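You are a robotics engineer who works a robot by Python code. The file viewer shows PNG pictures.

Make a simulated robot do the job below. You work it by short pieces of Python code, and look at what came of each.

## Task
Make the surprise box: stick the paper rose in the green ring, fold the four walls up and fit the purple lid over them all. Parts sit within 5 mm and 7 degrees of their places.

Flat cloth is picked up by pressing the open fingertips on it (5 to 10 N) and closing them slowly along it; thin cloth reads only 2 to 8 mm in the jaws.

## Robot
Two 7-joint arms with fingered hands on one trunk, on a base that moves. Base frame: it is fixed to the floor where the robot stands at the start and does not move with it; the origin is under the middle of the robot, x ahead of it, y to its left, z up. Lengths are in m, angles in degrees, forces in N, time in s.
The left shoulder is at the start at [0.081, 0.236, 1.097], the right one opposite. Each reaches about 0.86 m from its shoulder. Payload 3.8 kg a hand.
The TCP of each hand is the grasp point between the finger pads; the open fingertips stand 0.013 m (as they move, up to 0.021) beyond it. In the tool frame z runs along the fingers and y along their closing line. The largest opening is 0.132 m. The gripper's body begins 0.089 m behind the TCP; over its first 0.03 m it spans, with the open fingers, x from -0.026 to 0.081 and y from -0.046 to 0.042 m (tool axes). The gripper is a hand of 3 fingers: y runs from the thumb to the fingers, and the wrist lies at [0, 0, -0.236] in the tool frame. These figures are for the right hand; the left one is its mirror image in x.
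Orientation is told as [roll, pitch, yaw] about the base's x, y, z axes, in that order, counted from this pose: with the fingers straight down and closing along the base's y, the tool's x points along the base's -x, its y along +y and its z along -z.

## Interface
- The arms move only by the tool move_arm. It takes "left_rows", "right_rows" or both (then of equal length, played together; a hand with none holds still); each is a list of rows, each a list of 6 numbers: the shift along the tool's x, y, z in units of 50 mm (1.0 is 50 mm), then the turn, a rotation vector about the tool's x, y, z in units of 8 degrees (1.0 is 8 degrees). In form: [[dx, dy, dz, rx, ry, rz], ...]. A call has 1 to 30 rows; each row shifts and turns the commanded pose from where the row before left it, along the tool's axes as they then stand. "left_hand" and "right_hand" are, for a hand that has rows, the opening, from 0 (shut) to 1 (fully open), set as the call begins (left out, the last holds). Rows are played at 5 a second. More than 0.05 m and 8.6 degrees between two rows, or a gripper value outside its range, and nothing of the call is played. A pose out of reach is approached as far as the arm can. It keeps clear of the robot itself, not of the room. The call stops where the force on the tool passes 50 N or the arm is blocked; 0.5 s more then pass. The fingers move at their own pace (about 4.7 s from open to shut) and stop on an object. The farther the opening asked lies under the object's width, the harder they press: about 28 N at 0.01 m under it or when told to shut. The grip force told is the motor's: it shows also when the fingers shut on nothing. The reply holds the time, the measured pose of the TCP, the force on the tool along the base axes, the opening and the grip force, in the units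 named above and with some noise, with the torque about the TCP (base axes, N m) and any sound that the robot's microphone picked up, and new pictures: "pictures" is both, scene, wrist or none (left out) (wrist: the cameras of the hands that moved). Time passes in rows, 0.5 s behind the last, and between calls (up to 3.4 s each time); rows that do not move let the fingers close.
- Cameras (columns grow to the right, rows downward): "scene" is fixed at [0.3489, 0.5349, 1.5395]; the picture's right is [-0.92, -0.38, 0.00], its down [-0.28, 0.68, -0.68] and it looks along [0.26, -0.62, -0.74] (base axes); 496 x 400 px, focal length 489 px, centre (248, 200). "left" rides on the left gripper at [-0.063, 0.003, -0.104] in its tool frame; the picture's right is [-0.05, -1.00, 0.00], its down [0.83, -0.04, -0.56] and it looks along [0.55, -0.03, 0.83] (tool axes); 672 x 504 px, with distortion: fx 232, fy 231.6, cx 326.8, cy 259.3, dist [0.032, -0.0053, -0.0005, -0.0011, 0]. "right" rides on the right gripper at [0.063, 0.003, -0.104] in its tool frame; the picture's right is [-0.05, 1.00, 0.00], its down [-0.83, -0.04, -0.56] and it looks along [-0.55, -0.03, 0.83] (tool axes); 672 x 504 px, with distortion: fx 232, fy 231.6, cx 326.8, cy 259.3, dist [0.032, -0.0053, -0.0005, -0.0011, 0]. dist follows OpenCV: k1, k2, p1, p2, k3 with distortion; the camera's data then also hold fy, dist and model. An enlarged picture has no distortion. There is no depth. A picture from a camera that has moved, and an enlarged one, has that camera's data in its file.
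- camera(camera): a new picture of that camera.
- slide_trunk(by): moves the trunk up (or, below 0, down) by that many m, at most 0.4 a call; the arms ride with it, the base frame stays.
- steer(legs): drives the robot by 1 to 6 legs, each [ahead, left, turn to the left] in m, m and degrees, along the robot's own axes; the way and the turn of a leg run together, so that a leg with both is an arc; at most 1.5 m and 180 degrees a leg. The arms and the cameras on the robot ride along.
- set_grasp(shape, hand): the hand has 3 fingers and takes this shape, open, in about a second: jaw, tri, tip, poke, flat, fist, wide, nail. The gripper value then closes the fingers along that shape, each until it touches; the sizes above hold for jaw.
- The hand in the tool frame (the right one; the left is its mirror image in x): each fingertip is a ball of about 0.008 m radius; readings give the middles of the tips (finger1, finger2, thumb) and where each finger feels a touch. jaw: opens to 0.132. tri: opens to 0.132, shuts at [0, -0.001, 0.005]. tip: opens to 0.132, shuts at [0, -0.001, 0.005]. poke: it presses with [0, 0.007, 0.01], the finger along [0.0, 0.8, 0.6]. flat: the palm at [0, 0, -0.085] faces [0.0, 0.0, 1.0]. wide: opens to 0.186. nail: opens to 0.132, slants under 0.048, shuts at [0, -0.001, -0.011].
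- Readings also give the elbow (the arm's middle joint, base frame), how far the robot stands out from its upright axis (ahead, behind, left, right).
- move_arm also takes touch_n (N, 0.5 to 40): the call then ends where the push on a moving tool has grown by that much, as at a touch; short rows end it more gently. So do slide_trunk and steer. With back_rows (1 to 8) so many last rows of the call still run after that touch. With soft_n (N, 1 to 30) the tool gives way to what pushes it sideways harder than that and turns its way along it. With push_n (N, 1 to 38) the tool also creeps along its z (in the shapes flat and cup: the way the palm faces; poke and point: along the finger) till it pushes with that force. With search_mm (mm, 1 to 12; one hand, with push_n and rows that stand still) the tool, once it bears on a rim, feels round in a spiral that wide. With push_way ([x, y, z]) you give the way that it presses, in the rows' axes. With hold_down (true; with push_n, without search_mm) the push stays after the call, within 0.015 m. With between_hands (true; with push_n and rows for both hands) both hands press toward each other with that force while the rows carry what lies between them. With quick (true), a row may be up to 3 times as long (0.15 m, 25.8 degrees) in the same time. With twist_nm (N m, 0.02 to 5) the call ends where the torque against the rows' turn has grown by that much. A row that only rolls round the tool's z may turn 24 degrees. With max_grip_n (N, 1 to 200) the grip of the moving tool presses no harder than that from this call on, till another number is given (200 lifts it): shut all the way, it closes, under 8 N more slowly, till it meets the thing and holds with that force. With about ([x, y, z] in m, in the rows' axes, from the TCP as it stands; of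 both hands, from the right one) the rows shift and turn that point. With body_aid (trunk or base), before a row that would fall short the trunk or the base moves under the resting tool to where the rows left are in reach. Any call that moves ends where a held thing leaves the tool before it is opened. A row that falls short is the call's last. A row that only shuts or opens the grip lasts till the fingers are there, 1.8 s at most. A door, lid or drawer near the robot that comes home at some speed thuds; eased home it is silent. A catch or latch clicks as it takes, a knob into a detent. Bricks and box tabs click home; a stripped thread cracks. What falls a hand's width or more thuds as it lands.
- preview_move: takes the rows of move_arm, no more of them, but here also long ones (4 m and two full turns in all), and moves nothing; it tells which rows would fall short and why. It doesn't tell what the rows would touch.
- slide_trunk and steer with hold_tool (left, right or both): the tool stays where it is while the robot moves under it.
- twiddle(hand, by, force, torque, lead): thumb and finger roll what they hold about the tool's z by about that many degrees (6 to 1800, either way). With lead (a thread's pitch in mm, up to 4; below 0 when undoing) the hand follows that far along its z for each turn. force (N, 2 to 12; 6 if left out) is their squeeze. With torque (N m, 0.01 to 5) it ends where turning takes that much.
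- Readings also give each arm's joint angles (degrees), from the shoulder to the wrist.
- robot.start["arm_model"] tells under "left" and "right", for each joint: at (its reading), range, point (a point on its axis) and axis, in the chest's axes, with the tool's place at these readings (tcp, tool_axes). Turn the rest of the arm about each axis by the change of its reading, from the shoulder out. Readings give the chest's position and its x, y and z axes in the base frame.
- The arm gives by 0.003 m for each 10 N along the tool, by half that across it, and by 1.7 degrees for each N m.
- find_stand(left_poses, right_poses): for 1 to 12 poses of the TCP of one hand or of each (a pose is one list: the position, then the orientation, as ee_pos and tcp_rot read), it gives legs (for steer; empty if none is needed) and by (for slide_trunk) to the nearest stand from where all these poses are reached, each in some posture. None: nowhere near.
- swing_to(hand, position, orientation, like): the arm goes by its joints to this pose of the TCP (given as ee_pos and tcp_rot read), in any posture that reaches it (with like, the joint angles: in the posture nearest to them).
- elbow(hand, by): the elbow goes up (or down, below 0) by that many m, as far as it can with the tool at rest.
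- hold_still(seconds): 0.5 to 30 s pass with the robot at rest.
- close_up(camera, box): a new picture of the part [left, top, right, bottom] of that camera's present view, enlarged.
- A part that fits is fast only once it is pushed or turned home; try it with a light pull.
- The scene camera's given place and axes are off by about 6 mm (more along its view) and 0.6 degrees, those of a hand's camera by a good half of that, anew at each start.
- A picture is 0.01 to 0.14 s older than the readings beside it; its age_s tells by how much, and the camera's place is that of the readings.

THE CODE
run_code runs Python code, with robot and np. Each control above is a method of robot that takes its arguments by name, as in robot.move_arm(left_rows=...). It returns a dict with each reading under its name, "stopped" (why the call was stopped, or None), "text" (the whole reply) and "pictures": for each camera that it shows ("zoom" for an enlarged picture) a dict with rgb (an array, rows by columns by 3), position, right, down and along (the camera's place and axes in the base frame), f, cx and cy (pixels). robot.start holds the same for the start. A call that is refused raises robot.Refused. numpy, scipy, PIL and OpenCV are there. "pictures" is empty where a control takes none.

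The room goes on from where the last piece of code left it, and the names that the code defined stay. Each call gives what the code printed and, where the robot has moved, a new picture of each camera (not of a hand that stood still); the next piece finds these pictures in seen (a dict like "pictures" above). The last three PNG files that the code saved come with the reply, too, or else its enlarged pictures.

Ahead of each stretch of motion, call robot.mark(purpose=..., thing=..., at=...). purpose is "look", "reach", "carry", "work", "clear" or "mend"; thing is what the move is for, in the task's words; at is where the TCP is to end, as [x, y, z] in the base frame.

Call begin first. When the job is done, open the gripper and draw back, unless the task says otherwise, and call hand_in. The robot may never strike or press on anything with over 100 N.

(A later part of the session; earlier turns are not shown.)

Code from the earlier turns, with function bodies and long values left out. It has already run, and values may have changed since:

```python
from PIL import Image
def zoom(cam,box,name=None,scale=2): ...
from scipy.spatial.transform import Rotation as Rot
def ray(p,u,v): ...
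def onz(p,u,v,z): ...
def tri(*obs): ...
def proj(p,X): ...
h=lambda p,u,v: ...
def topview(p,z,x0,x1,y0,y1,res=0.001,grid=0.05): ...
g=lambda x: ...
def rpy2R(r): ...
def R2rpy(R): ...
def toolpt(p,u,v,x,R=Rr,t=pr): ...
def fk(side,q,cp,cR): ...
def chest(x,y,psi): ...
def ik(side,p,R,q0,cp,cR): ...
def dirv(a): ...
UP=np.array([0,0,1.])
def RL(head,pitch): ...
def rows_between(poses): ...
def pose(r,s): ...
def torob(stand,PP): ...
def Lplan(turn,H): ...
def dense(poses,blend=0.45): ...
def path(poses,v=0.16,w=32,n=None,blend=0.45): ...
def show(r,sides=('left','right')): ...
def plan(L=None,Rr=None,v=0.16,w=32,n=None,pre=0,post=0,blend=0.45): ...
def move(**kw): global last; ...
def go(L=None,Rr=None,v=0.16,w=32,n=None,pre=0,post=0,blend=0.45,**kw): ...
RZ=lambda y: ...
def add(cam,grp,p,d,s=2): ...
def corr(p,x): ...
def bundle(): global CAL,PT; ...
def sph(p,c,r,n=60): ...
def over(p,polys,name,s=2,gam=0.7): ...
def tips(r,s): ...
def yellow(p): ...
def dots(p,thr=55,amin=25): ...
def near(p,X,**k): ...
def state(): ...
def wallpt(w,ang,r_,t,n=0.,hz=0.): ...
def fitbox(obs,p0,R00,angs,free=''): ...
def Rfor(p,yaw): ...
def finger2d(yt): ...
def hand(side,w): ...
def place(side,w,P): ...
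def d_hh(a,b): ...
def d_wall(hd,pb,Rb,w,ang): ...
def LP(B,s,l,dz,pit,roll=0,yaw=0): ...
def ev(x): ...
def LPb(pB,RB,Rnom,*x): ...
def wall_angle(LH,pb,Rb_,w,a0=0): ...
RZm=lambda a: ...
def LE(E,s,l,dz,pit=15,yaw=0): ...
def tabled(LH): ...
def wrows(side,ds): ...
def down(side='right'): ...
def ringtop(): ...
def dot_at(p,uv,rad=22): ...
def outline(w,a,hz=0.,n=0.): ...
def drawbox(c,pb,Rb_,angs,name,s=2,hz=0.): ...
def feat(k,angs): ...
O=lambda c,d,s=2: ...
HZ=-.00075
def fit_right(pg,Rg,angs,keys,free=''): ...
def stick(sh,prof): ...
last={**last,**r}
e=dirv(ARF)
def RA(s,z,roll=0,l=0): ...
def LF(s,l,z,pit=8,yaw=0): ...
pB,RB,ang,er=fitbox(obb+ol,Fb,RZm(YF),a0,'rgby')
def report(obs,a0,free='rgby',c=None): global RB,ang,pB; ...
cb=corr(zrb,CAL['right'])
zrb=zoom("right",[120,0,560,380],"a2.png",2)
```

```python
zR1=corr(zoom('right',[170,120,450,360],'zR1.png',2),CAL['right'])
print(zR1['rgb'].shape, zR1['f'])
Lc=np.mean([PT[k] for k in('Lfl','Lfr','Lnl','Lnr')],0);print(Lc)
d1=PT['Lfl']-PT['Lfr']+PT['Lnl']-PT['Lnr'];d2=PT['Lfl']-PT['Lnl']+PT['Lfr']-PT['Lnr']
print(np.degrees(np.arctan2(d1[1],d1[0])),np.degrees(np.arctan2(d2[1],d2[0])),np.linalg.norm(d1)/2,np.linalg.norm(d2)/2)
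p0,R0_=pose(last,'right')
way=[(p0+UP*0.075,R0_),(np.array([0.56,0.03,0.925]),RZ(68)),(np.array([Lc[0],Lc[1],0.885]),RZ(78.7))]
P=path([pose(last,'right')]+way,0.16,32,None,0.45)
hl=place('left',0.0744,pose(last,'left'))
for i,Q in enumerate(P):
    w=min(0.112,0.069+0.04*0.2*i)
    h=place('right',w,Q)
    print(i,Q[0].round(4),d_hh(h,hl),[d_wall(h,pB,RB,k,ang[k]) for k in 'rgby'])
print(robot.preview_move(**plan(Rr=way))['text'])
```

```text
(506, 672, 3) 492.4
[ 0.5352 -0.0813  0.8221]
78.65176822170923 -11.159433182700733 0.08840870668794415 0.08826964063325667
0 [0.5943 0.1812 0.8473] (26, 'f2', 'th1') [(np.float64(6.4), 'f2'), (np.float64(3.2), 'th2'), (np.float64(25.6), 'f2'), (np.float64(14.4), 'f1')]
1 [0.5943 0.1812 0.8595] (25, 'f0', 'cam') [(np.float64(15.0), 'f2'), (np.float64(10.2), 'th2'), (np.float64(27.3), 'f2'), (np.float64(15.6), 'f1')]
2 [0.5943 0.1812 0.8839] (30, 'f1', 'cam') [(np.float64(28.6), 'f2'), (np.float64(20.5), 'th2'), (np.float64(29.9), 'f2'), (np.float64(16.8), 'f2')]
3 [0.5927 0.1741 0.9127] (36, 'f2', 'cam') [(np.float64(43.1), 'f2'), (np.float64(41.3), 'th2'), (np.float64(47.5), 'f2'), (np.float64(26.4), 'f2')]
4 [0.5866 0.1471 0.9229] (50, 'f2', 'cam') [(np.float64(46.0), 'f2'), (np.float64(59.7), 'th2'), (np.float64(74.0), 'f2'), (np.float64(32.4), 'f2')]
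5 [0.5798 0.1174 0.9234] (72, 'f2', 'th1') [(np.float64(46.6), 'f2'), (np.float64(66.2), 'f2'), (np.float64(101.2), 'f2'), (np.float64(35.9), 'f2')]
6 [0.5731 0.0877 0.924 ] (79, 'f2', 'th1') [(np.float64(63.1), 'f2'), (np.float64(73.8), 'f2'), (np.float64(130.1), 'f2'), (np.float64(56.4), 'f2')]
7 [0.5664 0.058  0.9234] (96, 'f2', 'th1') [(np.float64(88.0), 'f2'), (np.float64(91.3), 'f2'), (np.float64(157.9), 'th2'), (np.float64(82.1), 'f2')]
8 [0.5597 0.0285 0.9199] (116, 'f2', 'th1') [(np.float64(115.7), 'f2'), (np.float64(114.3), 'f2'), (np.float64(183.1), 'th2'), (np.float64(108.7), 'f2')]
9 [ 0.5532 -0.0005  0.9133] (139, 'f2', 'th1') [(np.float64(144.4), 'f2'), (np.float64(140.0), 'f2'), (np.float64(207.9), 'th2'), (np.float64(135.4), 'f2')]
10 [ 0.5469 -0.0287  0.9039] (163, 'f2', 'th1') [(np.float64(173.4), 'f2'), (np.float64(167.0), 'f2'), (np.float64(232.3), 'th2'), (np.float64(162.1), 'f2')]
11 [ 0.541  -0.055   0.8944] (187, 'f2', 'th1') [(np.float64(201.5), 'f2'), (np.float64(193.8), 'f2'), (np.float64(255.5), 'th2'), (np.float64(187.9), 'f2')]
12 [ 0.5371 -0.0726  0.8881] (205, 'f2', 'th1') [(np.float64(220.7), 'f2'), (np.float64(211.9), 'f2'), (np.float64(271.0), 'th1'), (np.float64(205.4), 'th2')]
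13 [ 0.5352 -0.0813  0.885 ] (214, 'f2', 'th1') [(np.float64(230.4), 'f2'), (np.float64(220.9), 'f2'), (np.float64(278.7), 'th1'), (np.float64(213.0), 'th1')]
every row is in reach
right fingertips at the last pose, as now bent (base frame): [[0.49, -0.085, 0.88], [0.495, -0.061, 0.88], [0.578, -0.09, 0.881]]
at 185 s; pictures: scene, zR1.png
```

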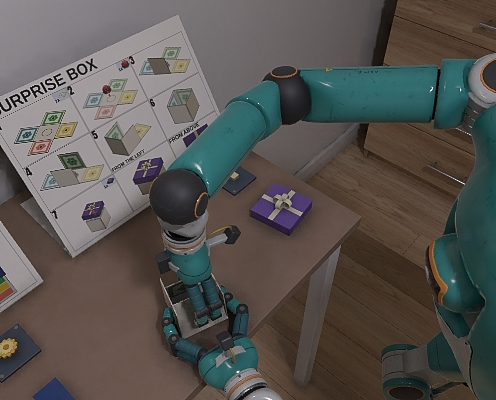

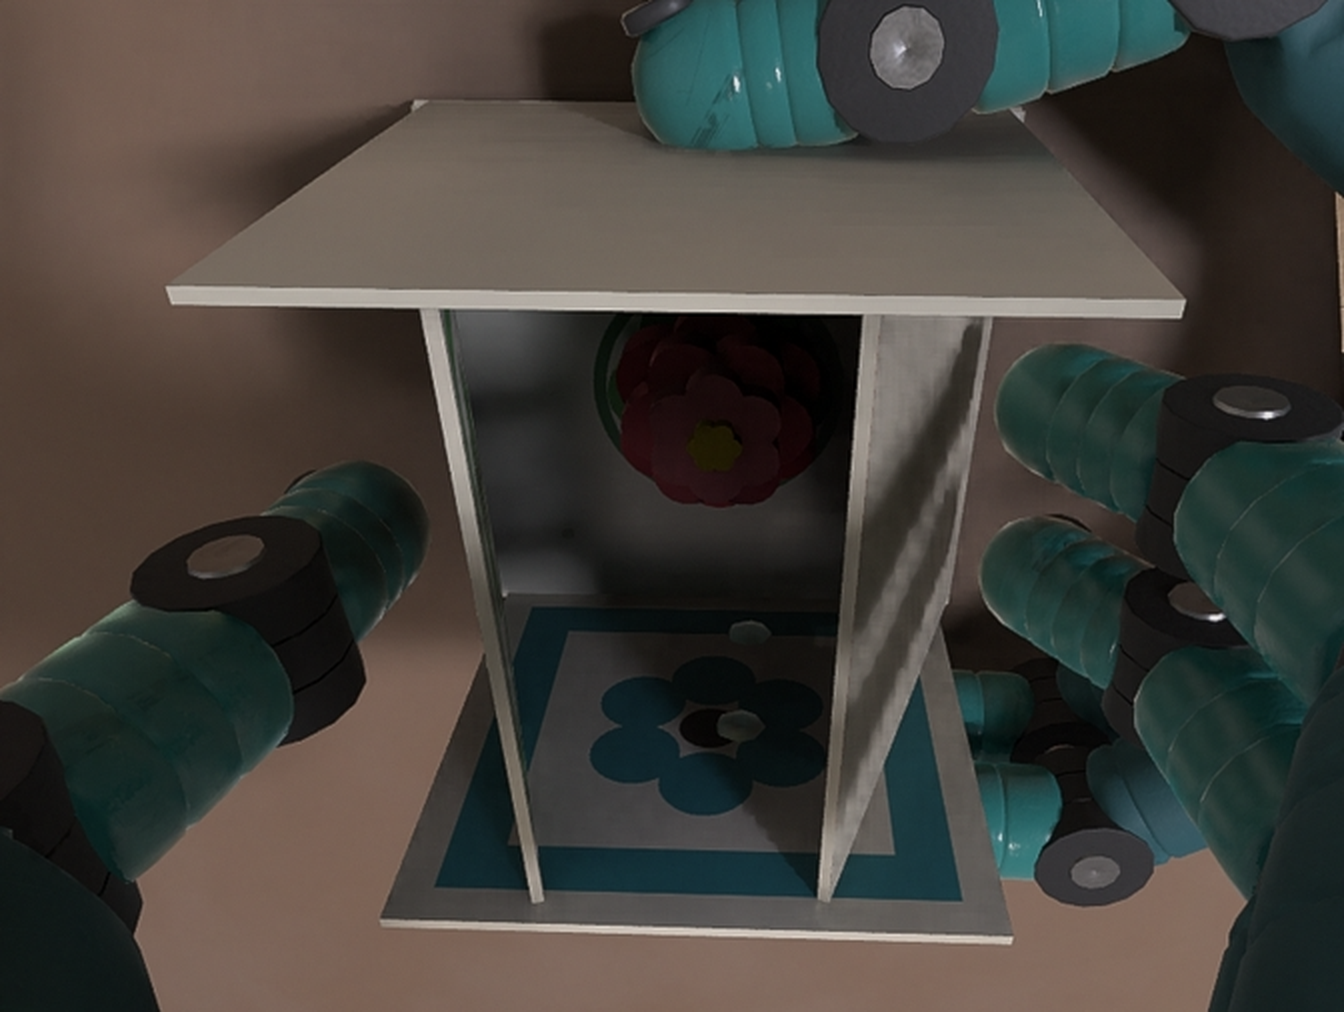

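```python
robot.mark(purpose="reach",thing="purple lid",at=[float(Lc[0]),float(Lc[1]),0.8175])
r=go(Rr=way,right_hand=0.60)
zR2=corr(robot.camera(camera='right')['pictures']['right'],CAL['right'])
top=np.array([PT[k] for k in('Lfl','Lfr','Lnr','Lnl','Lfl')])
zR2=corr(zoom('right',[190,110,470,320]),CAL['right'])
over(zR2,[(proj(zR2,top),(0,255,0))],'zR2.png')
zL2=corr(zoom('left',[170,120,490,360],'zL2.png'),CAL['left'])
zS2=corr(zoom('scene',[145,255,255,345],'zS2.png'),CAL['scene'])
```

```text
t 187.7 stopped: None
right [0.5357, -0.0824, 0.8854] [-0.1, -0.1, 78.5] F [0.4, 0.3, -0.4] M [0.01, -0.01, -0.04] w 0.1114 g 0.0 
   tips [[0.0126, 0.0631, 0.0054], [-0.0125, 0.0649, 0.0042], [0.0, -0.0649, 0.0053]] q [83.9, 82.7, -50.6, 130.8, 94.4, -92.0, -82.3] el [0.4848, -0.3747, 1.1081]
   left_touch : [[-0.0115, 0.0384, 0.0042], [0.0114, 0.0393, 0.0044], [-0.0002, -0.0414, 0.004]]
   right joints allow a turn about the tool's z of : [250.0, -90.0]
at 188 s; pictures: scene, right, zR2.png, zL2.png, zS2.png
```

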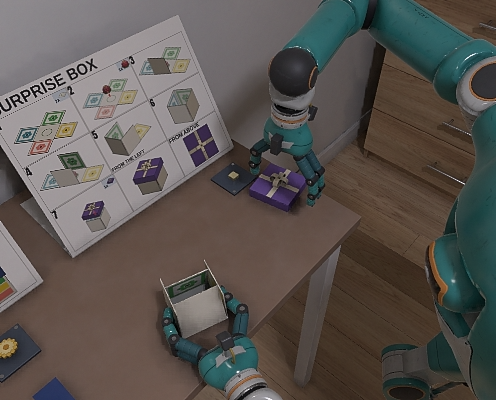

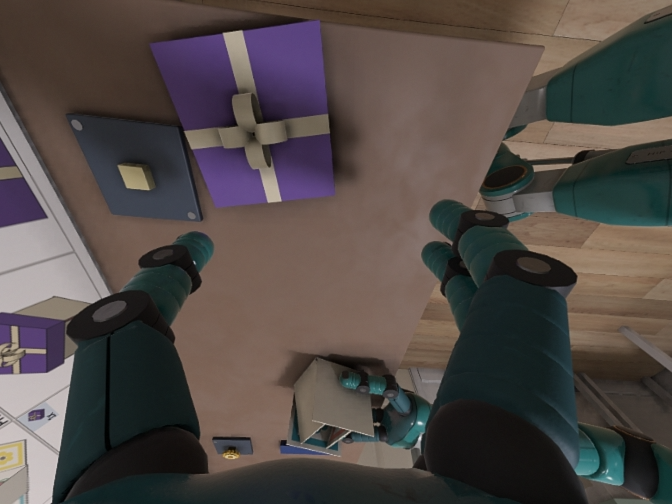

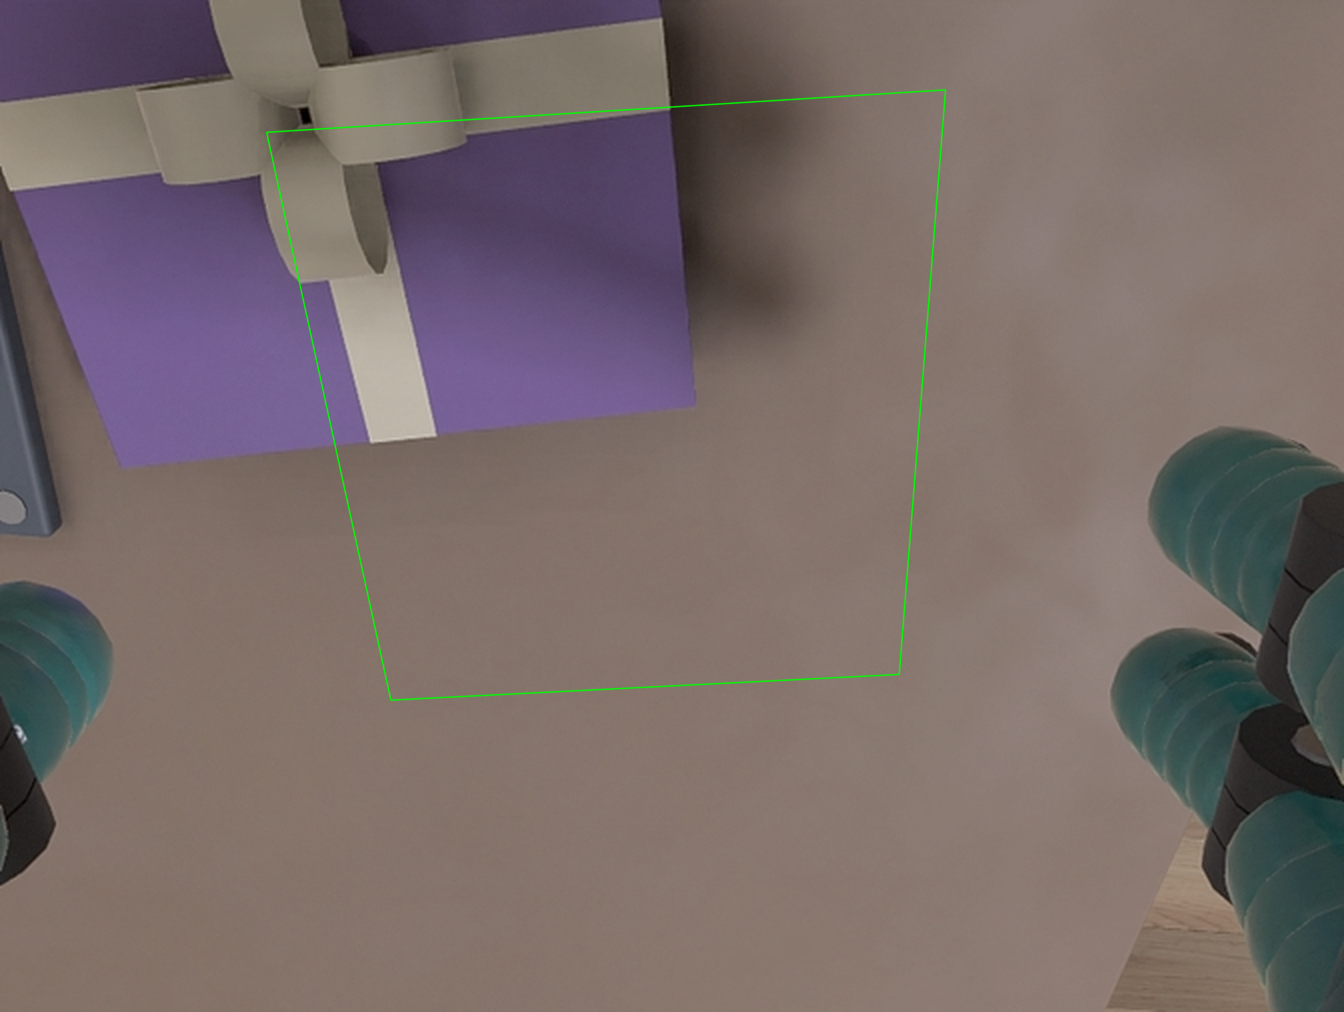

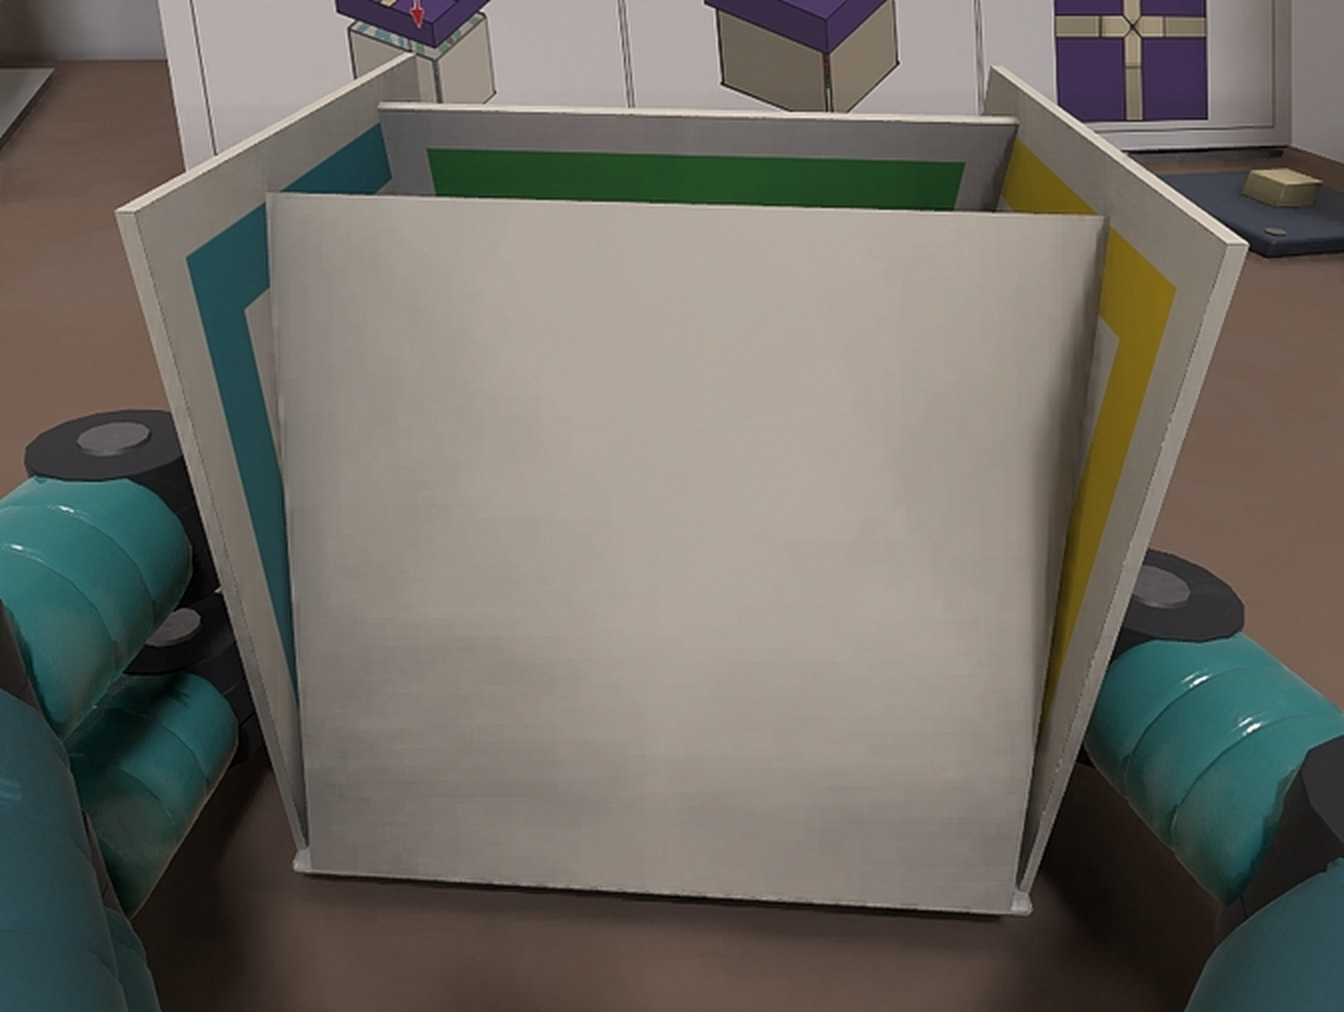

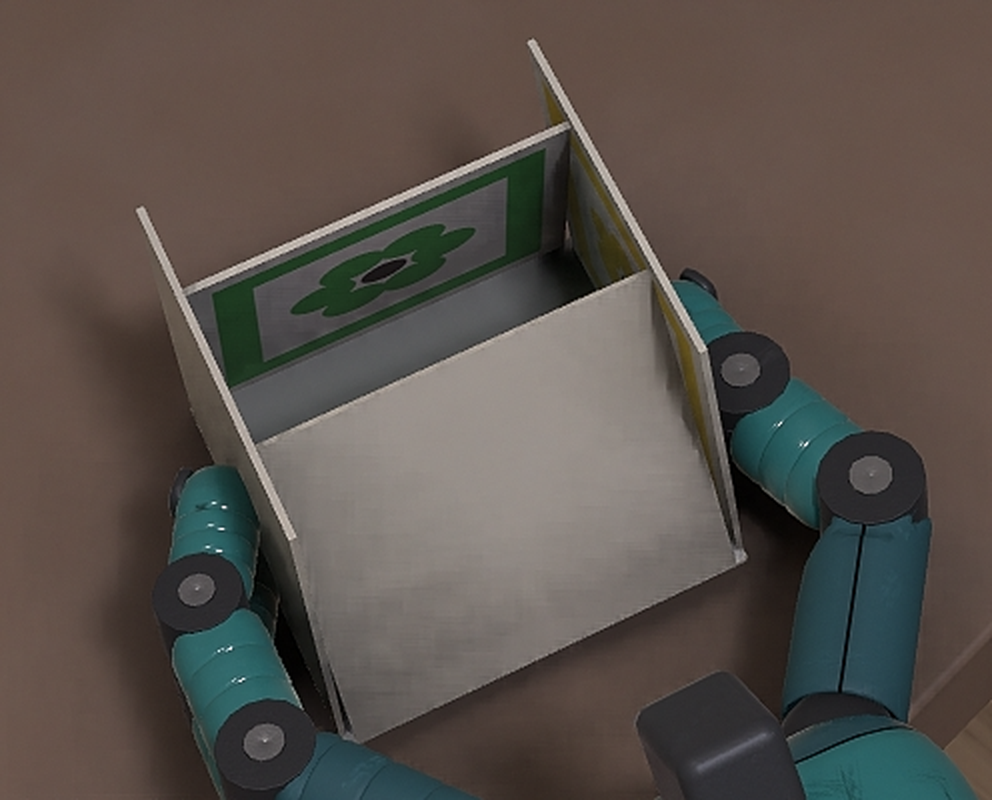

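```python
print(r['text'])
zR3=corr(zoom('right',[60,0,380,240],'zR3.png'),CAL['right'])
zS3=corr(zoom('scene',[205,135,335,240],'zS3.png'),CAL['scene'])
print(zR3['rgb'].shape,zS3['rgb'].shape)
print(proj(zR3,[PT['sf'],PT['sn']])*2)
```

```text
t: 187.7
left_ee_pos: [0.589, 0.1873, 0.8263]
left_tcp_rot: [2.9, -86.0, -40.2]
left_wrist_force: [-0.9, 0.3, 1.2]
left_moment: [0.0, 0.0, 0.05]
left_width: 0.0744
left_gripper_force: 15.0
left_shape: jaw
left_fingertips: [[-0.0119, 0.045, 0.0048], [0.0117, 0.0451, 0.0049], [-0.0006, -0.0469, 0.0039]]
left_touch: [[-0.0115, 0.0384, 0.0042], [0.0114, 0.0393, 0.0044], [-0.0002, -0.0414, 0.004]]
left_joint angles: [39.0, 40.3, -35.6, 110.1, -119.8, 10.1, -111.0]
left_elbow: [0.1409, 0.4811, 0.8366]
right_ee_pos: [0.5357, -0.0824, 0.8854]
right_tcp_rot: [-0.1, -0.1, 78.5]
right_wrist_force: [0.4, 0.3, -0.4]
right_moment: [0.01, -0.01, -0.04]
right_width: 0.1114
right_gripper_force: 0.0
right_shape: wide
right_fingertips: [[0.0126, 0.0631, 0.0054], [-0.0125, 0.0649, 0.0042], [0.0, -0.0649, 0.0053]]
right_joint angles: [83.9, 82.7, -50.6, 130.8, 94.4, -92.0, -82.3]
right_elbow: [0.4848, -0.3747, 1.1081]
right joints allow a turn about the tool's z of: [250.0, -90.0]
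trunk travel left (down, up): [-0.394, 0.088]
robot x, y, heading: [0.0888, 0.0297, 17.2]
stands out: [0.573, 0.28, 0.489, 0.57]
chest position: [0.1236, 0.0424, 1.0957]
chest axes: [[0.8691, 0.2699, -0.4145], [-0.2965, 0.955, 0.0], [0.3958, 0.1229, 0.91]]
(506, 672, 3) (400, 496, 3)
[[ 66.2585 520.3922]
 [532.7349 897.4739]]
at 188 s; pictures: zR3.png, zS3.png
```

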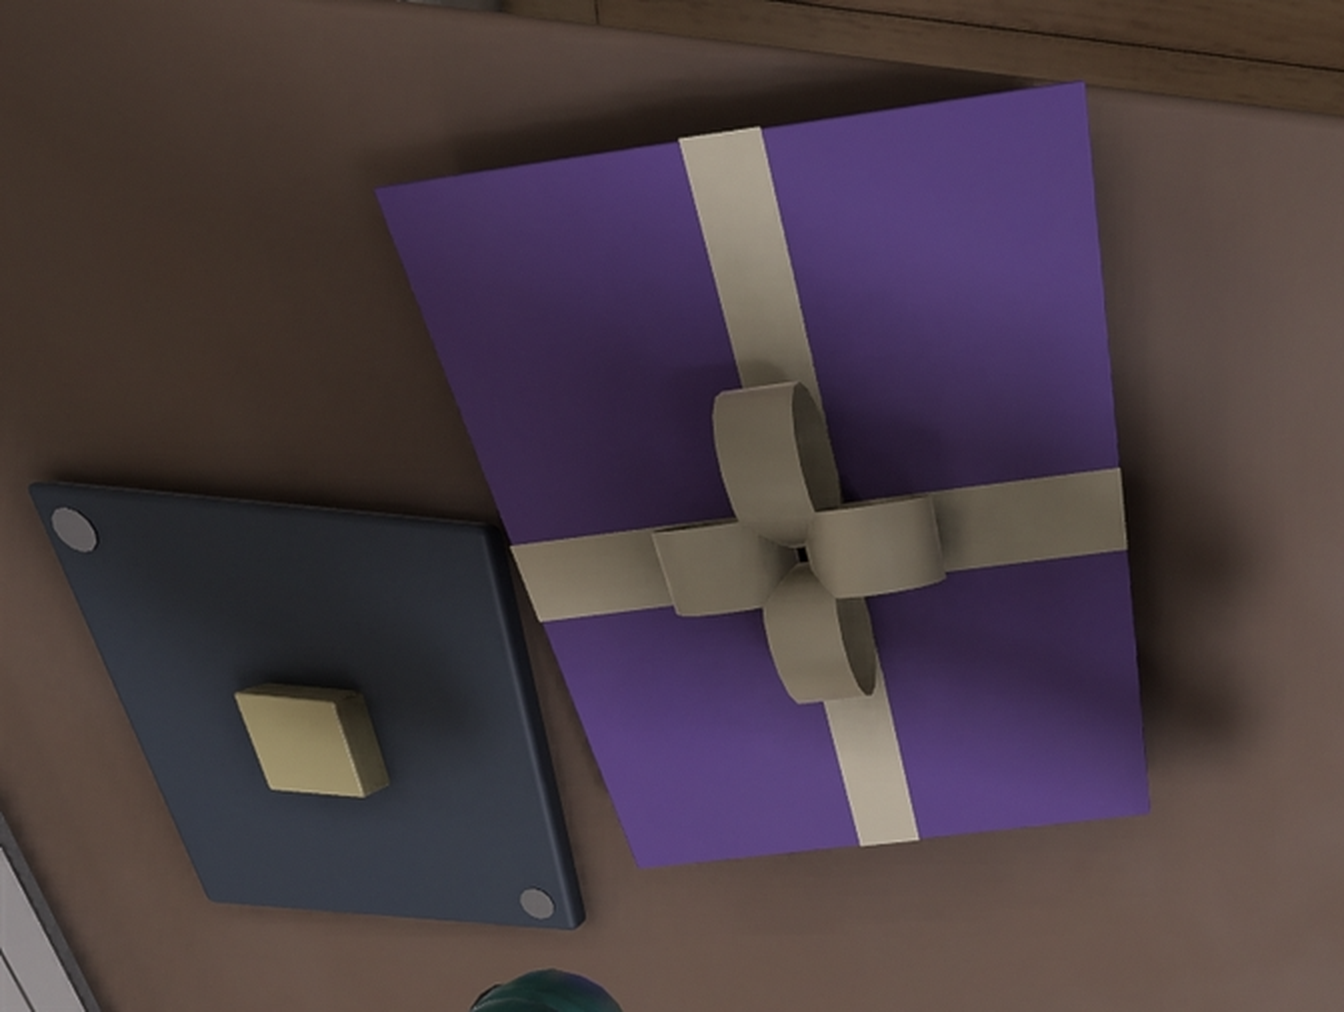

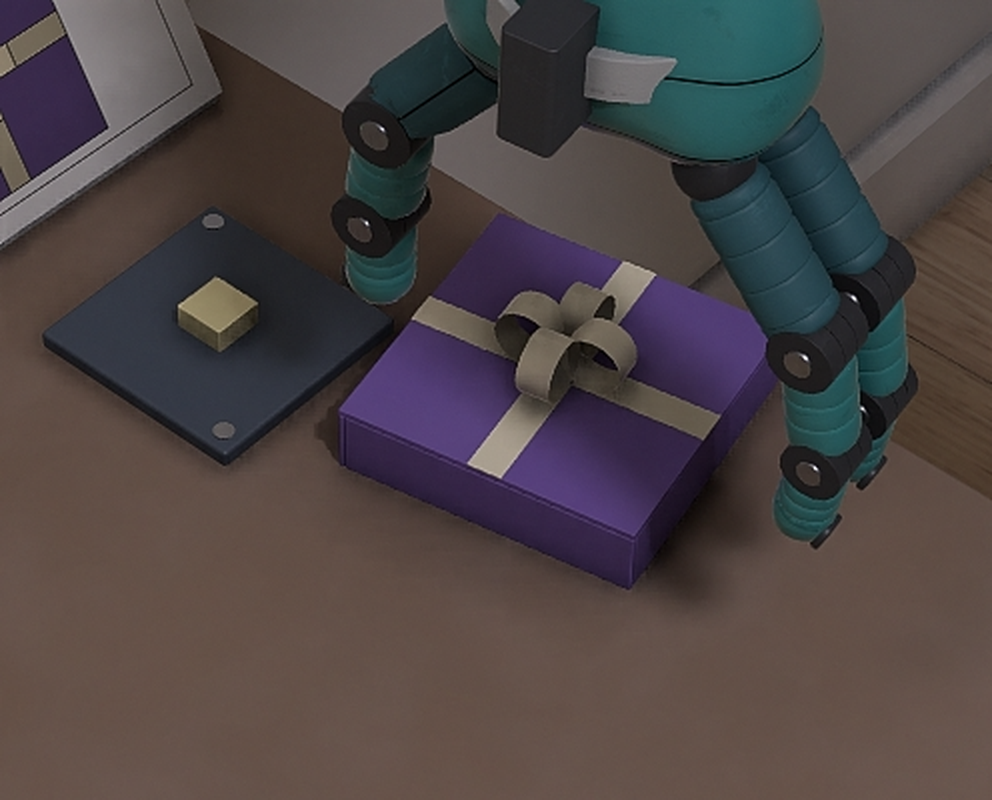

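```python
h=lambda a:(a[0]/2,a[1]/2)
Lr={'fl':(639,867),'fr':(375,188),'nr':(1085,82),'nl':(1150,812)}
Ls={'fl':(339,411),'fr':(500,213),'nl':(635,536)}
for k in Lr:
    print(k,onz(zR3,*h(Lr[k]),0.8225), tri((zR3,*h(Lr[k])),(zS3,*h(Ls[k]))) if k in Ls else '')
LT={k:onz(zR3,*h(Lr[k]),0.8225) for k in Lr}
print([np.linalg.norm(LT[a]-LT[b]) for a,b in (('fl','fr'),('fr','nr'),('nr','nl'),('nl','fl'))])
Lc=np.mean(list(LT.values()),0);d1=LT['fl']-LT['fr']+LT['nl']-LT['nr'];d2=LT['fl']-LT['nl']+LT['fr']-LT['nr']
print(Lc,np.degrees(np.arctan2(d1[1],d1[0])),np.degrees(np.arctan2(d2[1],d2[0])))
ST=[onz(zS3,*h(a),0.8065) for a in((226,456),(393,322),(213,207),(43,338))];print(ST)
ly=np.degrees(np.arctan2(d1[1],d1[0]))
print([((s-Lc)@dirv(ly-90),(s-Lc)@dirv(ly)) for s in ST])
# box fit
obs=O(zL2,{'b1':(133,212),'b3':(116,211),'y2':(1229,244),'y4':(1248,244),'y1':(992,67),'r4':(267,194),'r3':(1105,217),'g1':(381,108),'g2':(1018,125),'r6':(311,870),'r5':(1013,907)})\
+O(zS2,{'b1':(297,537),'b2':(144,207),'y1':(528,42),'y2':(699,351),'g1':(186,294),'g2':(570,129),'r4':(259,447),'r3':(650,273),'r6':(354,737),'r5':(736,562)})\
+O(zR1,{'y1':(171,304),'y3':(166,286),'y2':(1182,317),'y4':(1186,299),'b2':(381,920),'b1':(1012,936),'g1':(544,902),'r2':(818,901)})
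report(obs,ang)
for c,k,uv in obs: print(k,(proj(c,pB+RB@feat(k,ang))[0]-uv).round(1),end='; ')
print(HZ)
```

```text
fl [ 0.611  -0.0967  0.8225] (array([ 0.6109, -0.0968,  0.8227]), [0.0, 0.0])
fr [ 0.5984 -0.1841  0.8225] (array([ 0.5981, -0.1839,  0.8234]), [0.0001, 0.0001])
nr [ 0.511  -0.1714  0.8225] 
nl [ 0.5237 -0.0842  0.8225] (array([ 0.5236, -0.0844,  0.8229]), [0.0001, 0.0001])
[np.float64(0.0882784701441603), np.float64(0.08832963470522133), np.float64(0.08808890549130119), np.float64(0.08818581410106247)]
[ 0.561  -0.1341  0.8225] 81.79009602243984 -8.209788264841302
[array([ 0.6385, -0.0841,  0.8065]), array([ 0.616 , -0.1485,  0.8065]), array([ 0.681 , -0.1721,  0.8065]), array([ 0.7032, -0.1058,  0.8065])]
[(np.float64(0.06959007151233967), np.float64(0.06056074241367619)), (np.float64(0.05646458754214293), np.float64(-0.0063429146552233286)), (np.float64(0.12413625433656969), np.float64(-0.02048616481812501)), (np.float64(0.13670617481337688), np.float64(0.04832156252551563))]
[0.5936 0.181  0.8068] [  -1.5525   -2.1994 -130.3177] {'r': 110.6, 'g': 106.8, 'b': 90.7, 'y': 91.4} 5.27
corner z [0.8049, 0.8027, 0.808, 0.8058]
right [array([0.2824, 0.0754, 0.0643]), array([0.2613, 0.0616, 0.066 ]), array([0.2097, 0.1813, 0.0703])]
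left [array([-0.0457, -0.0052,  0.0328]), array([-0.0467, -0.0061,  0.0092]), array([ 0.0456, -0.0017,  0.0179])]
b1 [ 0.  -1.2]; b3 [-1.7 -1.1]; y2 [-8.1 -2.7]; y4 [-6.3 -2.7]; y1 [-4.4 -1.5]; r4 [ 0.4 -1.5]; r3 [-0.2 -2.4]; g1 [-2.2 -1.1]; g2 [-1.4 -2.7]; r6 [ 2. -3.]; r5 [-2.7 -2.2]; b1 [-4.  -0.8]; b2 [-4.3 -0.6]; y1 [-4.2 -1.7]; y2 [-3.  -1.2]; g1 [-4.5 -0.6]; g2 [-2.5 -3.9]; r4 [-5.1  0.3]; r3 [-2.4 -3. ]; r6 [1.2 1.9]; r5 [-1. -1.]; y1 [ 1.4 -2.9]; y3 [ 0.4 -3.7]; y2 [ 3.  -5.2]; y4 [ 3.8 -6.2]; b2 [ 2.5 -2.2]; b1 [ 3.8 -2.5]; g1 [ 1.2 -3.4]; r2 [ 1.7 -5. ]; -0.00075
at 188 s; pictures: none, as the robot has not moved
```

```python
for nm,ob in (('L',obs[:11]),('S',obs[11:21]),('LS',obs[:21]),('R',obs[21:])):
    p_,R_,a_,er=fitbox(ob,pB,RB,ang,'rgby' if nm!='R' else 'rg')
    print(nm,p_,Rot.from_matrix(R_).as_euler('xyz',degrees=True),{k:round(float(v),1) for k,v in a_.items()},round(er,2),'top',np.mean([p_+R_@feat(k,a_) for k in('b3','b4','y3','y4')],0))
    print('   ',[float((p_+R_@np.array([x,y,-.0015]))[2].round(4)) for x in(-.04,.04) for y in (-.04,.04)])
    print('   ',' '.join(f"{k}{(proj(c,p_+R_@feat(k,a_))[0]-uv).round(1)}" for c,k,uv in ob))
D={}
for c,k,uv in obs: D.setdefault(k,[]).append((c,*uv))
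for k,v in D.items():
    if len(v)>1: print(k,tri(*v), tri(*v[:2]))
```

```text
L [0.593  0.1814 0.8066] [  -1.7659   -2.159  -130.4814] {'r': 110.7, 'g': 106.7, 'b': 90.8, 'y': 90.8} 1.73 top [0.5963 0.182  0.8758]
    [0.8048, 0.8024, 0.8078, 0.8054]
    b1[0.9 0.1] b3[-0.9  0.1] y2[-0.8 -0.5] y4[ 1.  -0.3] y1[-0.3  0.6] r4[ 0.9 -0. ] r3[ 0.9 -0.1] g1[-1.4  0.3] g2[-0.3 -0.8] r6[ 1.2 -0.6] r5[-1.9  1.4]
S [0.5957 0.1777 0.8001] [  -1.0095   -1.4916 -130.4136] {'r': 110.4, 'g': 107.0, 'b': 90.6, 'y': 91.0} 0.34 top [0.598  0.1785 0.8694]
    [0.7983, 0.7969, 0.8004, 0.799]
    b1[-0.3 -0.8] b2[-0.2 -0.3] y1[0.  0.3] y2[0.4 0.7] g1[0.1 0.3] g2[ 0.7 -0.7] r4[-1.   0.6] r3[ 0.3 -0.2] r6[1.8 0.4] r5[-1.8 -0.2]
LS [0.593  0.1814 0.8066] [  -1.7413   -2.1551 -130.4907] {'r': 110.8, 'g': 106.7, 'b': 90.9, 'y': 90.8} 1.4 top [0.5963 0.182  0.8758]
    [0.8048, 0.8024, 0.8079, 0.8054]
    b1[0.9 0.1] b3[-0.8  0.1] y2[-0.8 -0.4] y4[ 1.  -0.2] y1[-0.3  0.5] r4[ 0.9 -0.1] r3[ 1.  -0.1] g1[-1.5  0.3] g2[-0.1 -0.7] r6[ 1.2 -0.6] r5[-1.9  1.5] b1[-2.8 -0.2] b2[-2.4  0.1] y1[-0.9 -1. ] y2[-0.3 -0.6] g1[-3.3  0.3] g2[-1.1 -2.5] r4[-4.4  0.9] r3[-1.4 -1.8] r6[1.9 3.4] r5[0.1 0.9]
R [0.5948 0.1814 0.807 ] [  -1.3794   -1.9    -130.6612] {'r': 110.3, 'g': 107.1, 'b': 90.7, 'y': 91.4} 1.2 top [0.5979 0.1824 0.8762]
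    [0.8051, 0.8032, 0.8078, 0.8058]
    y1[0.5 0.4] y3[-0.4 -0.4] y2[-0.5  0.5] y4[ 0.3 -0.3] b2[-0.6  0.8] b1[0.5 0.8] g1[-0.2 -0.8] r2[ 0.4 -1.3]
b1 (array([0.5925, 0.2355, 0.8755]), [0.0003, 0.0012, 0.0012]) (array([0.5912, 0.2358, 0.8759]), [0.0002, 0.0002])
y2 (array([0.5431, 0.1779, 0.8783]), [0.0007, 0.0006, 0.0013]) (array([0.5424, 0.1778, 0.8784]), [0.0, 0.0])
y4 (array([0.5426, 0.1769, 0.8784]), [0.0009, 0.0009]) (array([0.5426, 0.1769, 0.8784]), [0.0009, 0.0009])
y1 (array([0.6004, 0.1287, 0.8766]), [0.0005, 0.0007, 0.0012]) (array([0.5998, 0.1287, 0.8763]), [0.0001, 0.0001])
r4 (array([0.6072, 0.2212, 0.8712]), [0.0006, 0.0006]) (array([0.6072, 0.2212, 0.8712]), [0.0006, 0.0006])
r3 (array([0.5588, 0.1641, 0.8736]), [0.0003, 0.0003]) (array([0.5588, 0.1641, 0.8736]), [0.0003, 0.0003])
g1 (array([0.6348, 0.1982, 0.8713]), [0.0005, 0.0008, 0.0011]) (array([0.6342, 0.1983, 0.871 ]), [0.0002, 0.0002])
g2 (array([0.5852, 0.1416, 0.8736]), [0.0001, 0.0001]) (array([0.5852, 0.1416, 0.8736]), [0.0001, 0.0001])
r6 (array([0.5877, 0.2363, 0.8055]), [0.0007, 0.0007]) (array([0.5877, 0.2363, 0.8055]), [0.0007, 0.0007])
r5 (array([0.5372, 0.1791, 0.8099]), [0.0001, 0.0001]) (array([0.5372, 0.1791, 0.8099]), [0.0001, 0.0001])
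b2 (array([0.6493, 0.1861, 0.8745]), [0.0008, 0.0008]) (array([0.6493, 0.1861, 0.8745]), [0.0008, 0.0008])
at 188 s; pictures: none, as the robot has not moved
```

```python
pB=np.array([0.5938,0.1814,0.8060]);RB=Rot.from_euler('xyz',[-1.4,-1.95,-130.5],degrees=True).as_matrix()
ang={'r':110.6,'g':106.9,'b':90.8,'y':91.0}
RB1=Rot.from_euler('z',-130.5,degrees=True).as_matrix()
pl,Rl=pose(last,'left')
dR=RB1@RB.T
def clr(P):
    X,r_,n=place('left',0.0744,P);u=X[:,0]*0.9455-X[:,1]*0.3256
    d=np.hypot(np.clip(0.406-u,0,None),X[:,2]-0.8005)-r_
    return {k:round(float(d[np.array(n)==k].min()*1000),1) for k in set(n)}
print(clr((pl,Rl)))
for z in (0.803,0.802):
    P=(np.array([pB[0],pB[1],z])+dR@(pl-pB),dR@Rl);print(P[0],P[1][:,2],clr(P))
print(Rl[:,2], pl[0]*0.9455-pl[1]*0.3256, (pl-0.089*Rl[:,2])@[0.9455,-0.3256,0])
zz=corr(zoom('right',[270,340,470,490],'zR4.png'),CAL['right'])
```

```text
{'f2': 5.7, 'cam': 70.3, 'box': 15.8, 'wrist': 29.9, 'th0': 17.9, 'th2': 17.3, 'f1': 5.4, 'th1': 17.1, 'palm': 6.6, 'f0': 6.4}
[0.5882 0.1871 0.8231] [ 0.7962 -0.6035 -0.0434] {'f2': 4.1, 'cam': 64.9, 'box': 15.4, 'wrist': 27.3, 'th0': 11.6, 'th2': 12.4, 'f1': 3.6, 'th1': 11.9, 'palm': 1.1, 'f0': 3.9}
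[0.5882 0.1871 0.8221] [ 0.7962 -0.6035 -0.0434] {'f2': 3.1, 'cam': 63.9, 'box': 15.5, 'wrist': 26.9, 'th0': 10.6, 'th2': 11.4, 'f1': 2.6, 'th1': 10.9, 'palm': 0.1, 'f0': 2.9}
[ 0.7936 -0.6044 -0.0697] 0.49591462 0.4116172199491801
at 188 s; pictures: zR4.png
```

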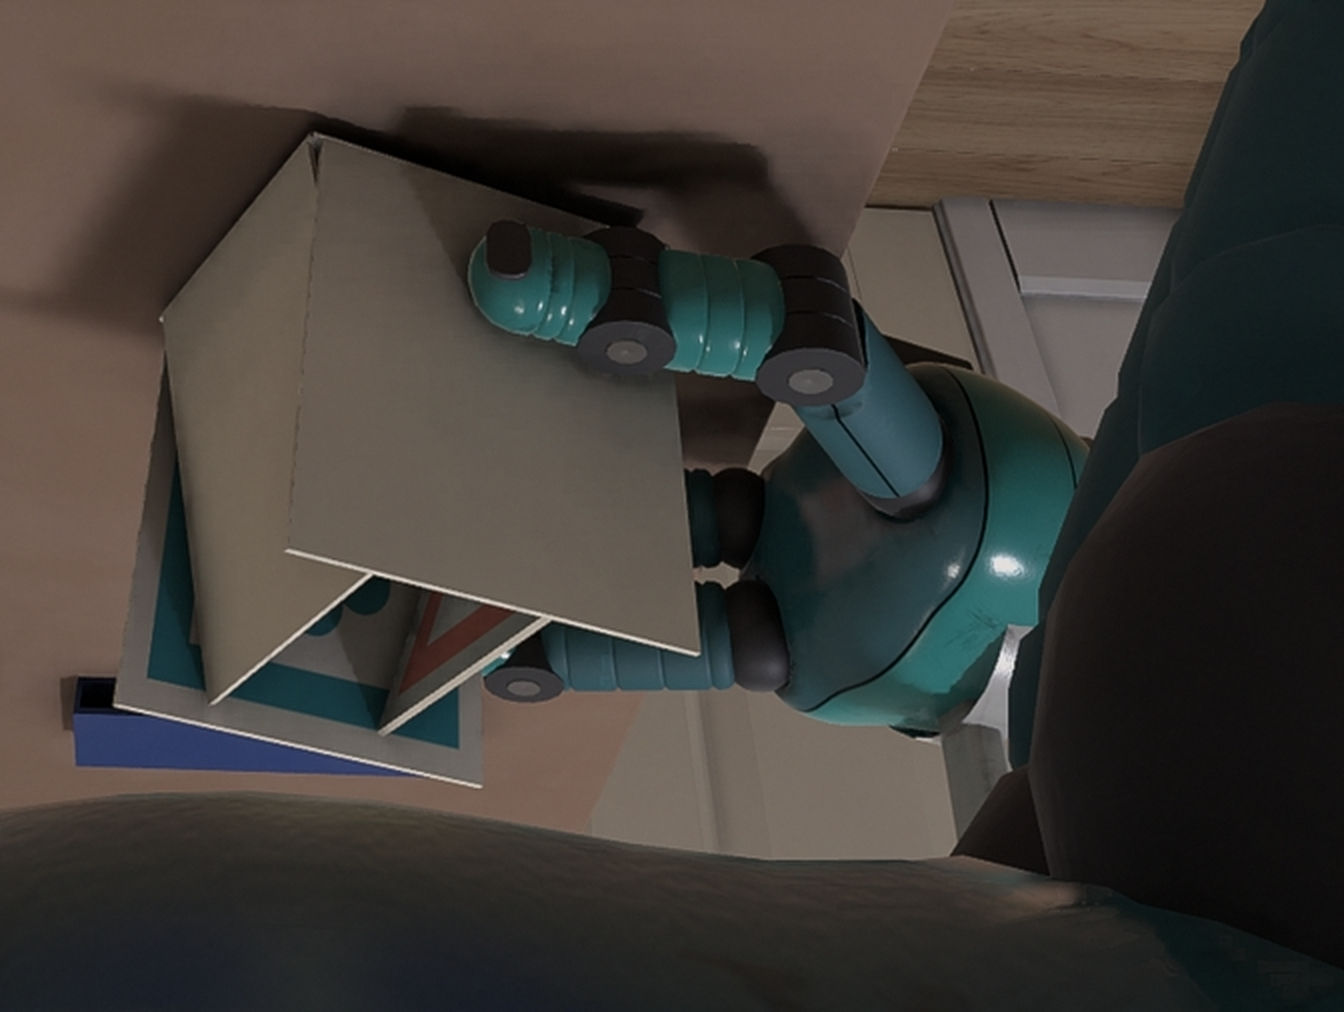

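```python
G=np.array([*(Lc-0.019*dirv(ly))[:2],0.8185])
RB1=Rot.from_euler('xyz',[-0.8,0,-130.5],degrees=True).as_matrix();dR=RB1@RB.T
PL1=(np.array([pB[0],pB[1],0.8035])+dR@(pl-pB),dR@Rl);print(clr(PL1))
BinL=(Rl.T@(pB-pl),Rl.T@RB)
robot.mark(purpose="reach",thing="purple lid",at=[float(x) for x in G])
r=go(L=[PL1],Rr=[(G+UP*0.042,RZ(ly)),(G,RZ(ly))],v=0.09,right_hand=0.575)
zR5=corr(robot.camera(camera='right')['pictures']['right'],CAL['right'])
top=np.array([LT[k] for k in('fl','fr','nr','nl','fl')])
over(zR5,[(proj(zR5,top),(0,255,0))],'zR5.png')
zS5=corr(zoom('scene',[205,135,335,240],'zS5.png'),CAL['scene'])
```

```text
{'f2': 4.7, 'cam': 66.8, 'box': 15.4, 'wrist': 28.2, 'th0': 12.8, 'th2': 13.2, 'f1': 4.4, 'th1': 12.7, 'palm': 3.0, 'f0': 5.3}
t 189.7 stopped: None
left [0.5887, 0.1866, 0.8232] [33.3, -85.9, -70.6] F [-0.1, 0.3, 0.3] M [0.0, 0.01, 0.0] w 0.0744 g 14.3 
   tips [[-0.0119, 0.045, 0.0048], [0.0117, 0.0451, 0.0049], [-0.0006, -0.0469, 0.0039]] q [39.0, 40.5, -36.3, 109.7, -119.0, 8.6, -114.0] el [0.1409, 0.4811, 0.8366]
right [0.5582, -0.152, 0.8185] [0.4, 0.1, 81.9] F [-0.3, -0.5, 0.5] M [-0.03, 0.01, -0.01] w 0.1068 g 0.0 
   tips [[0.0117, 0.0611, 0.0051], [-0.0123, 0.0616, 0.0047], [0.0007, -0.0639, 0.0055]] q [71.9, 92.8, -54.9, 127.5, 88.4, -78.5, -99.9] el [0.4436, -0.4205, 1.1149]
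   left_touch : [[-0.0112, 0.0389, 0.0047], [0.011, 0.039, 0.0055], [-0.0003, -0.0425, 0.0054]]
   left joints allow a turn about the tool's z of : [100.0, -270.0]
   right joints allow a turn about the tool's z of : [270.0, -70.0]
at 190 s; pictures: scene, right, left, zR5.png, zS5.png
```

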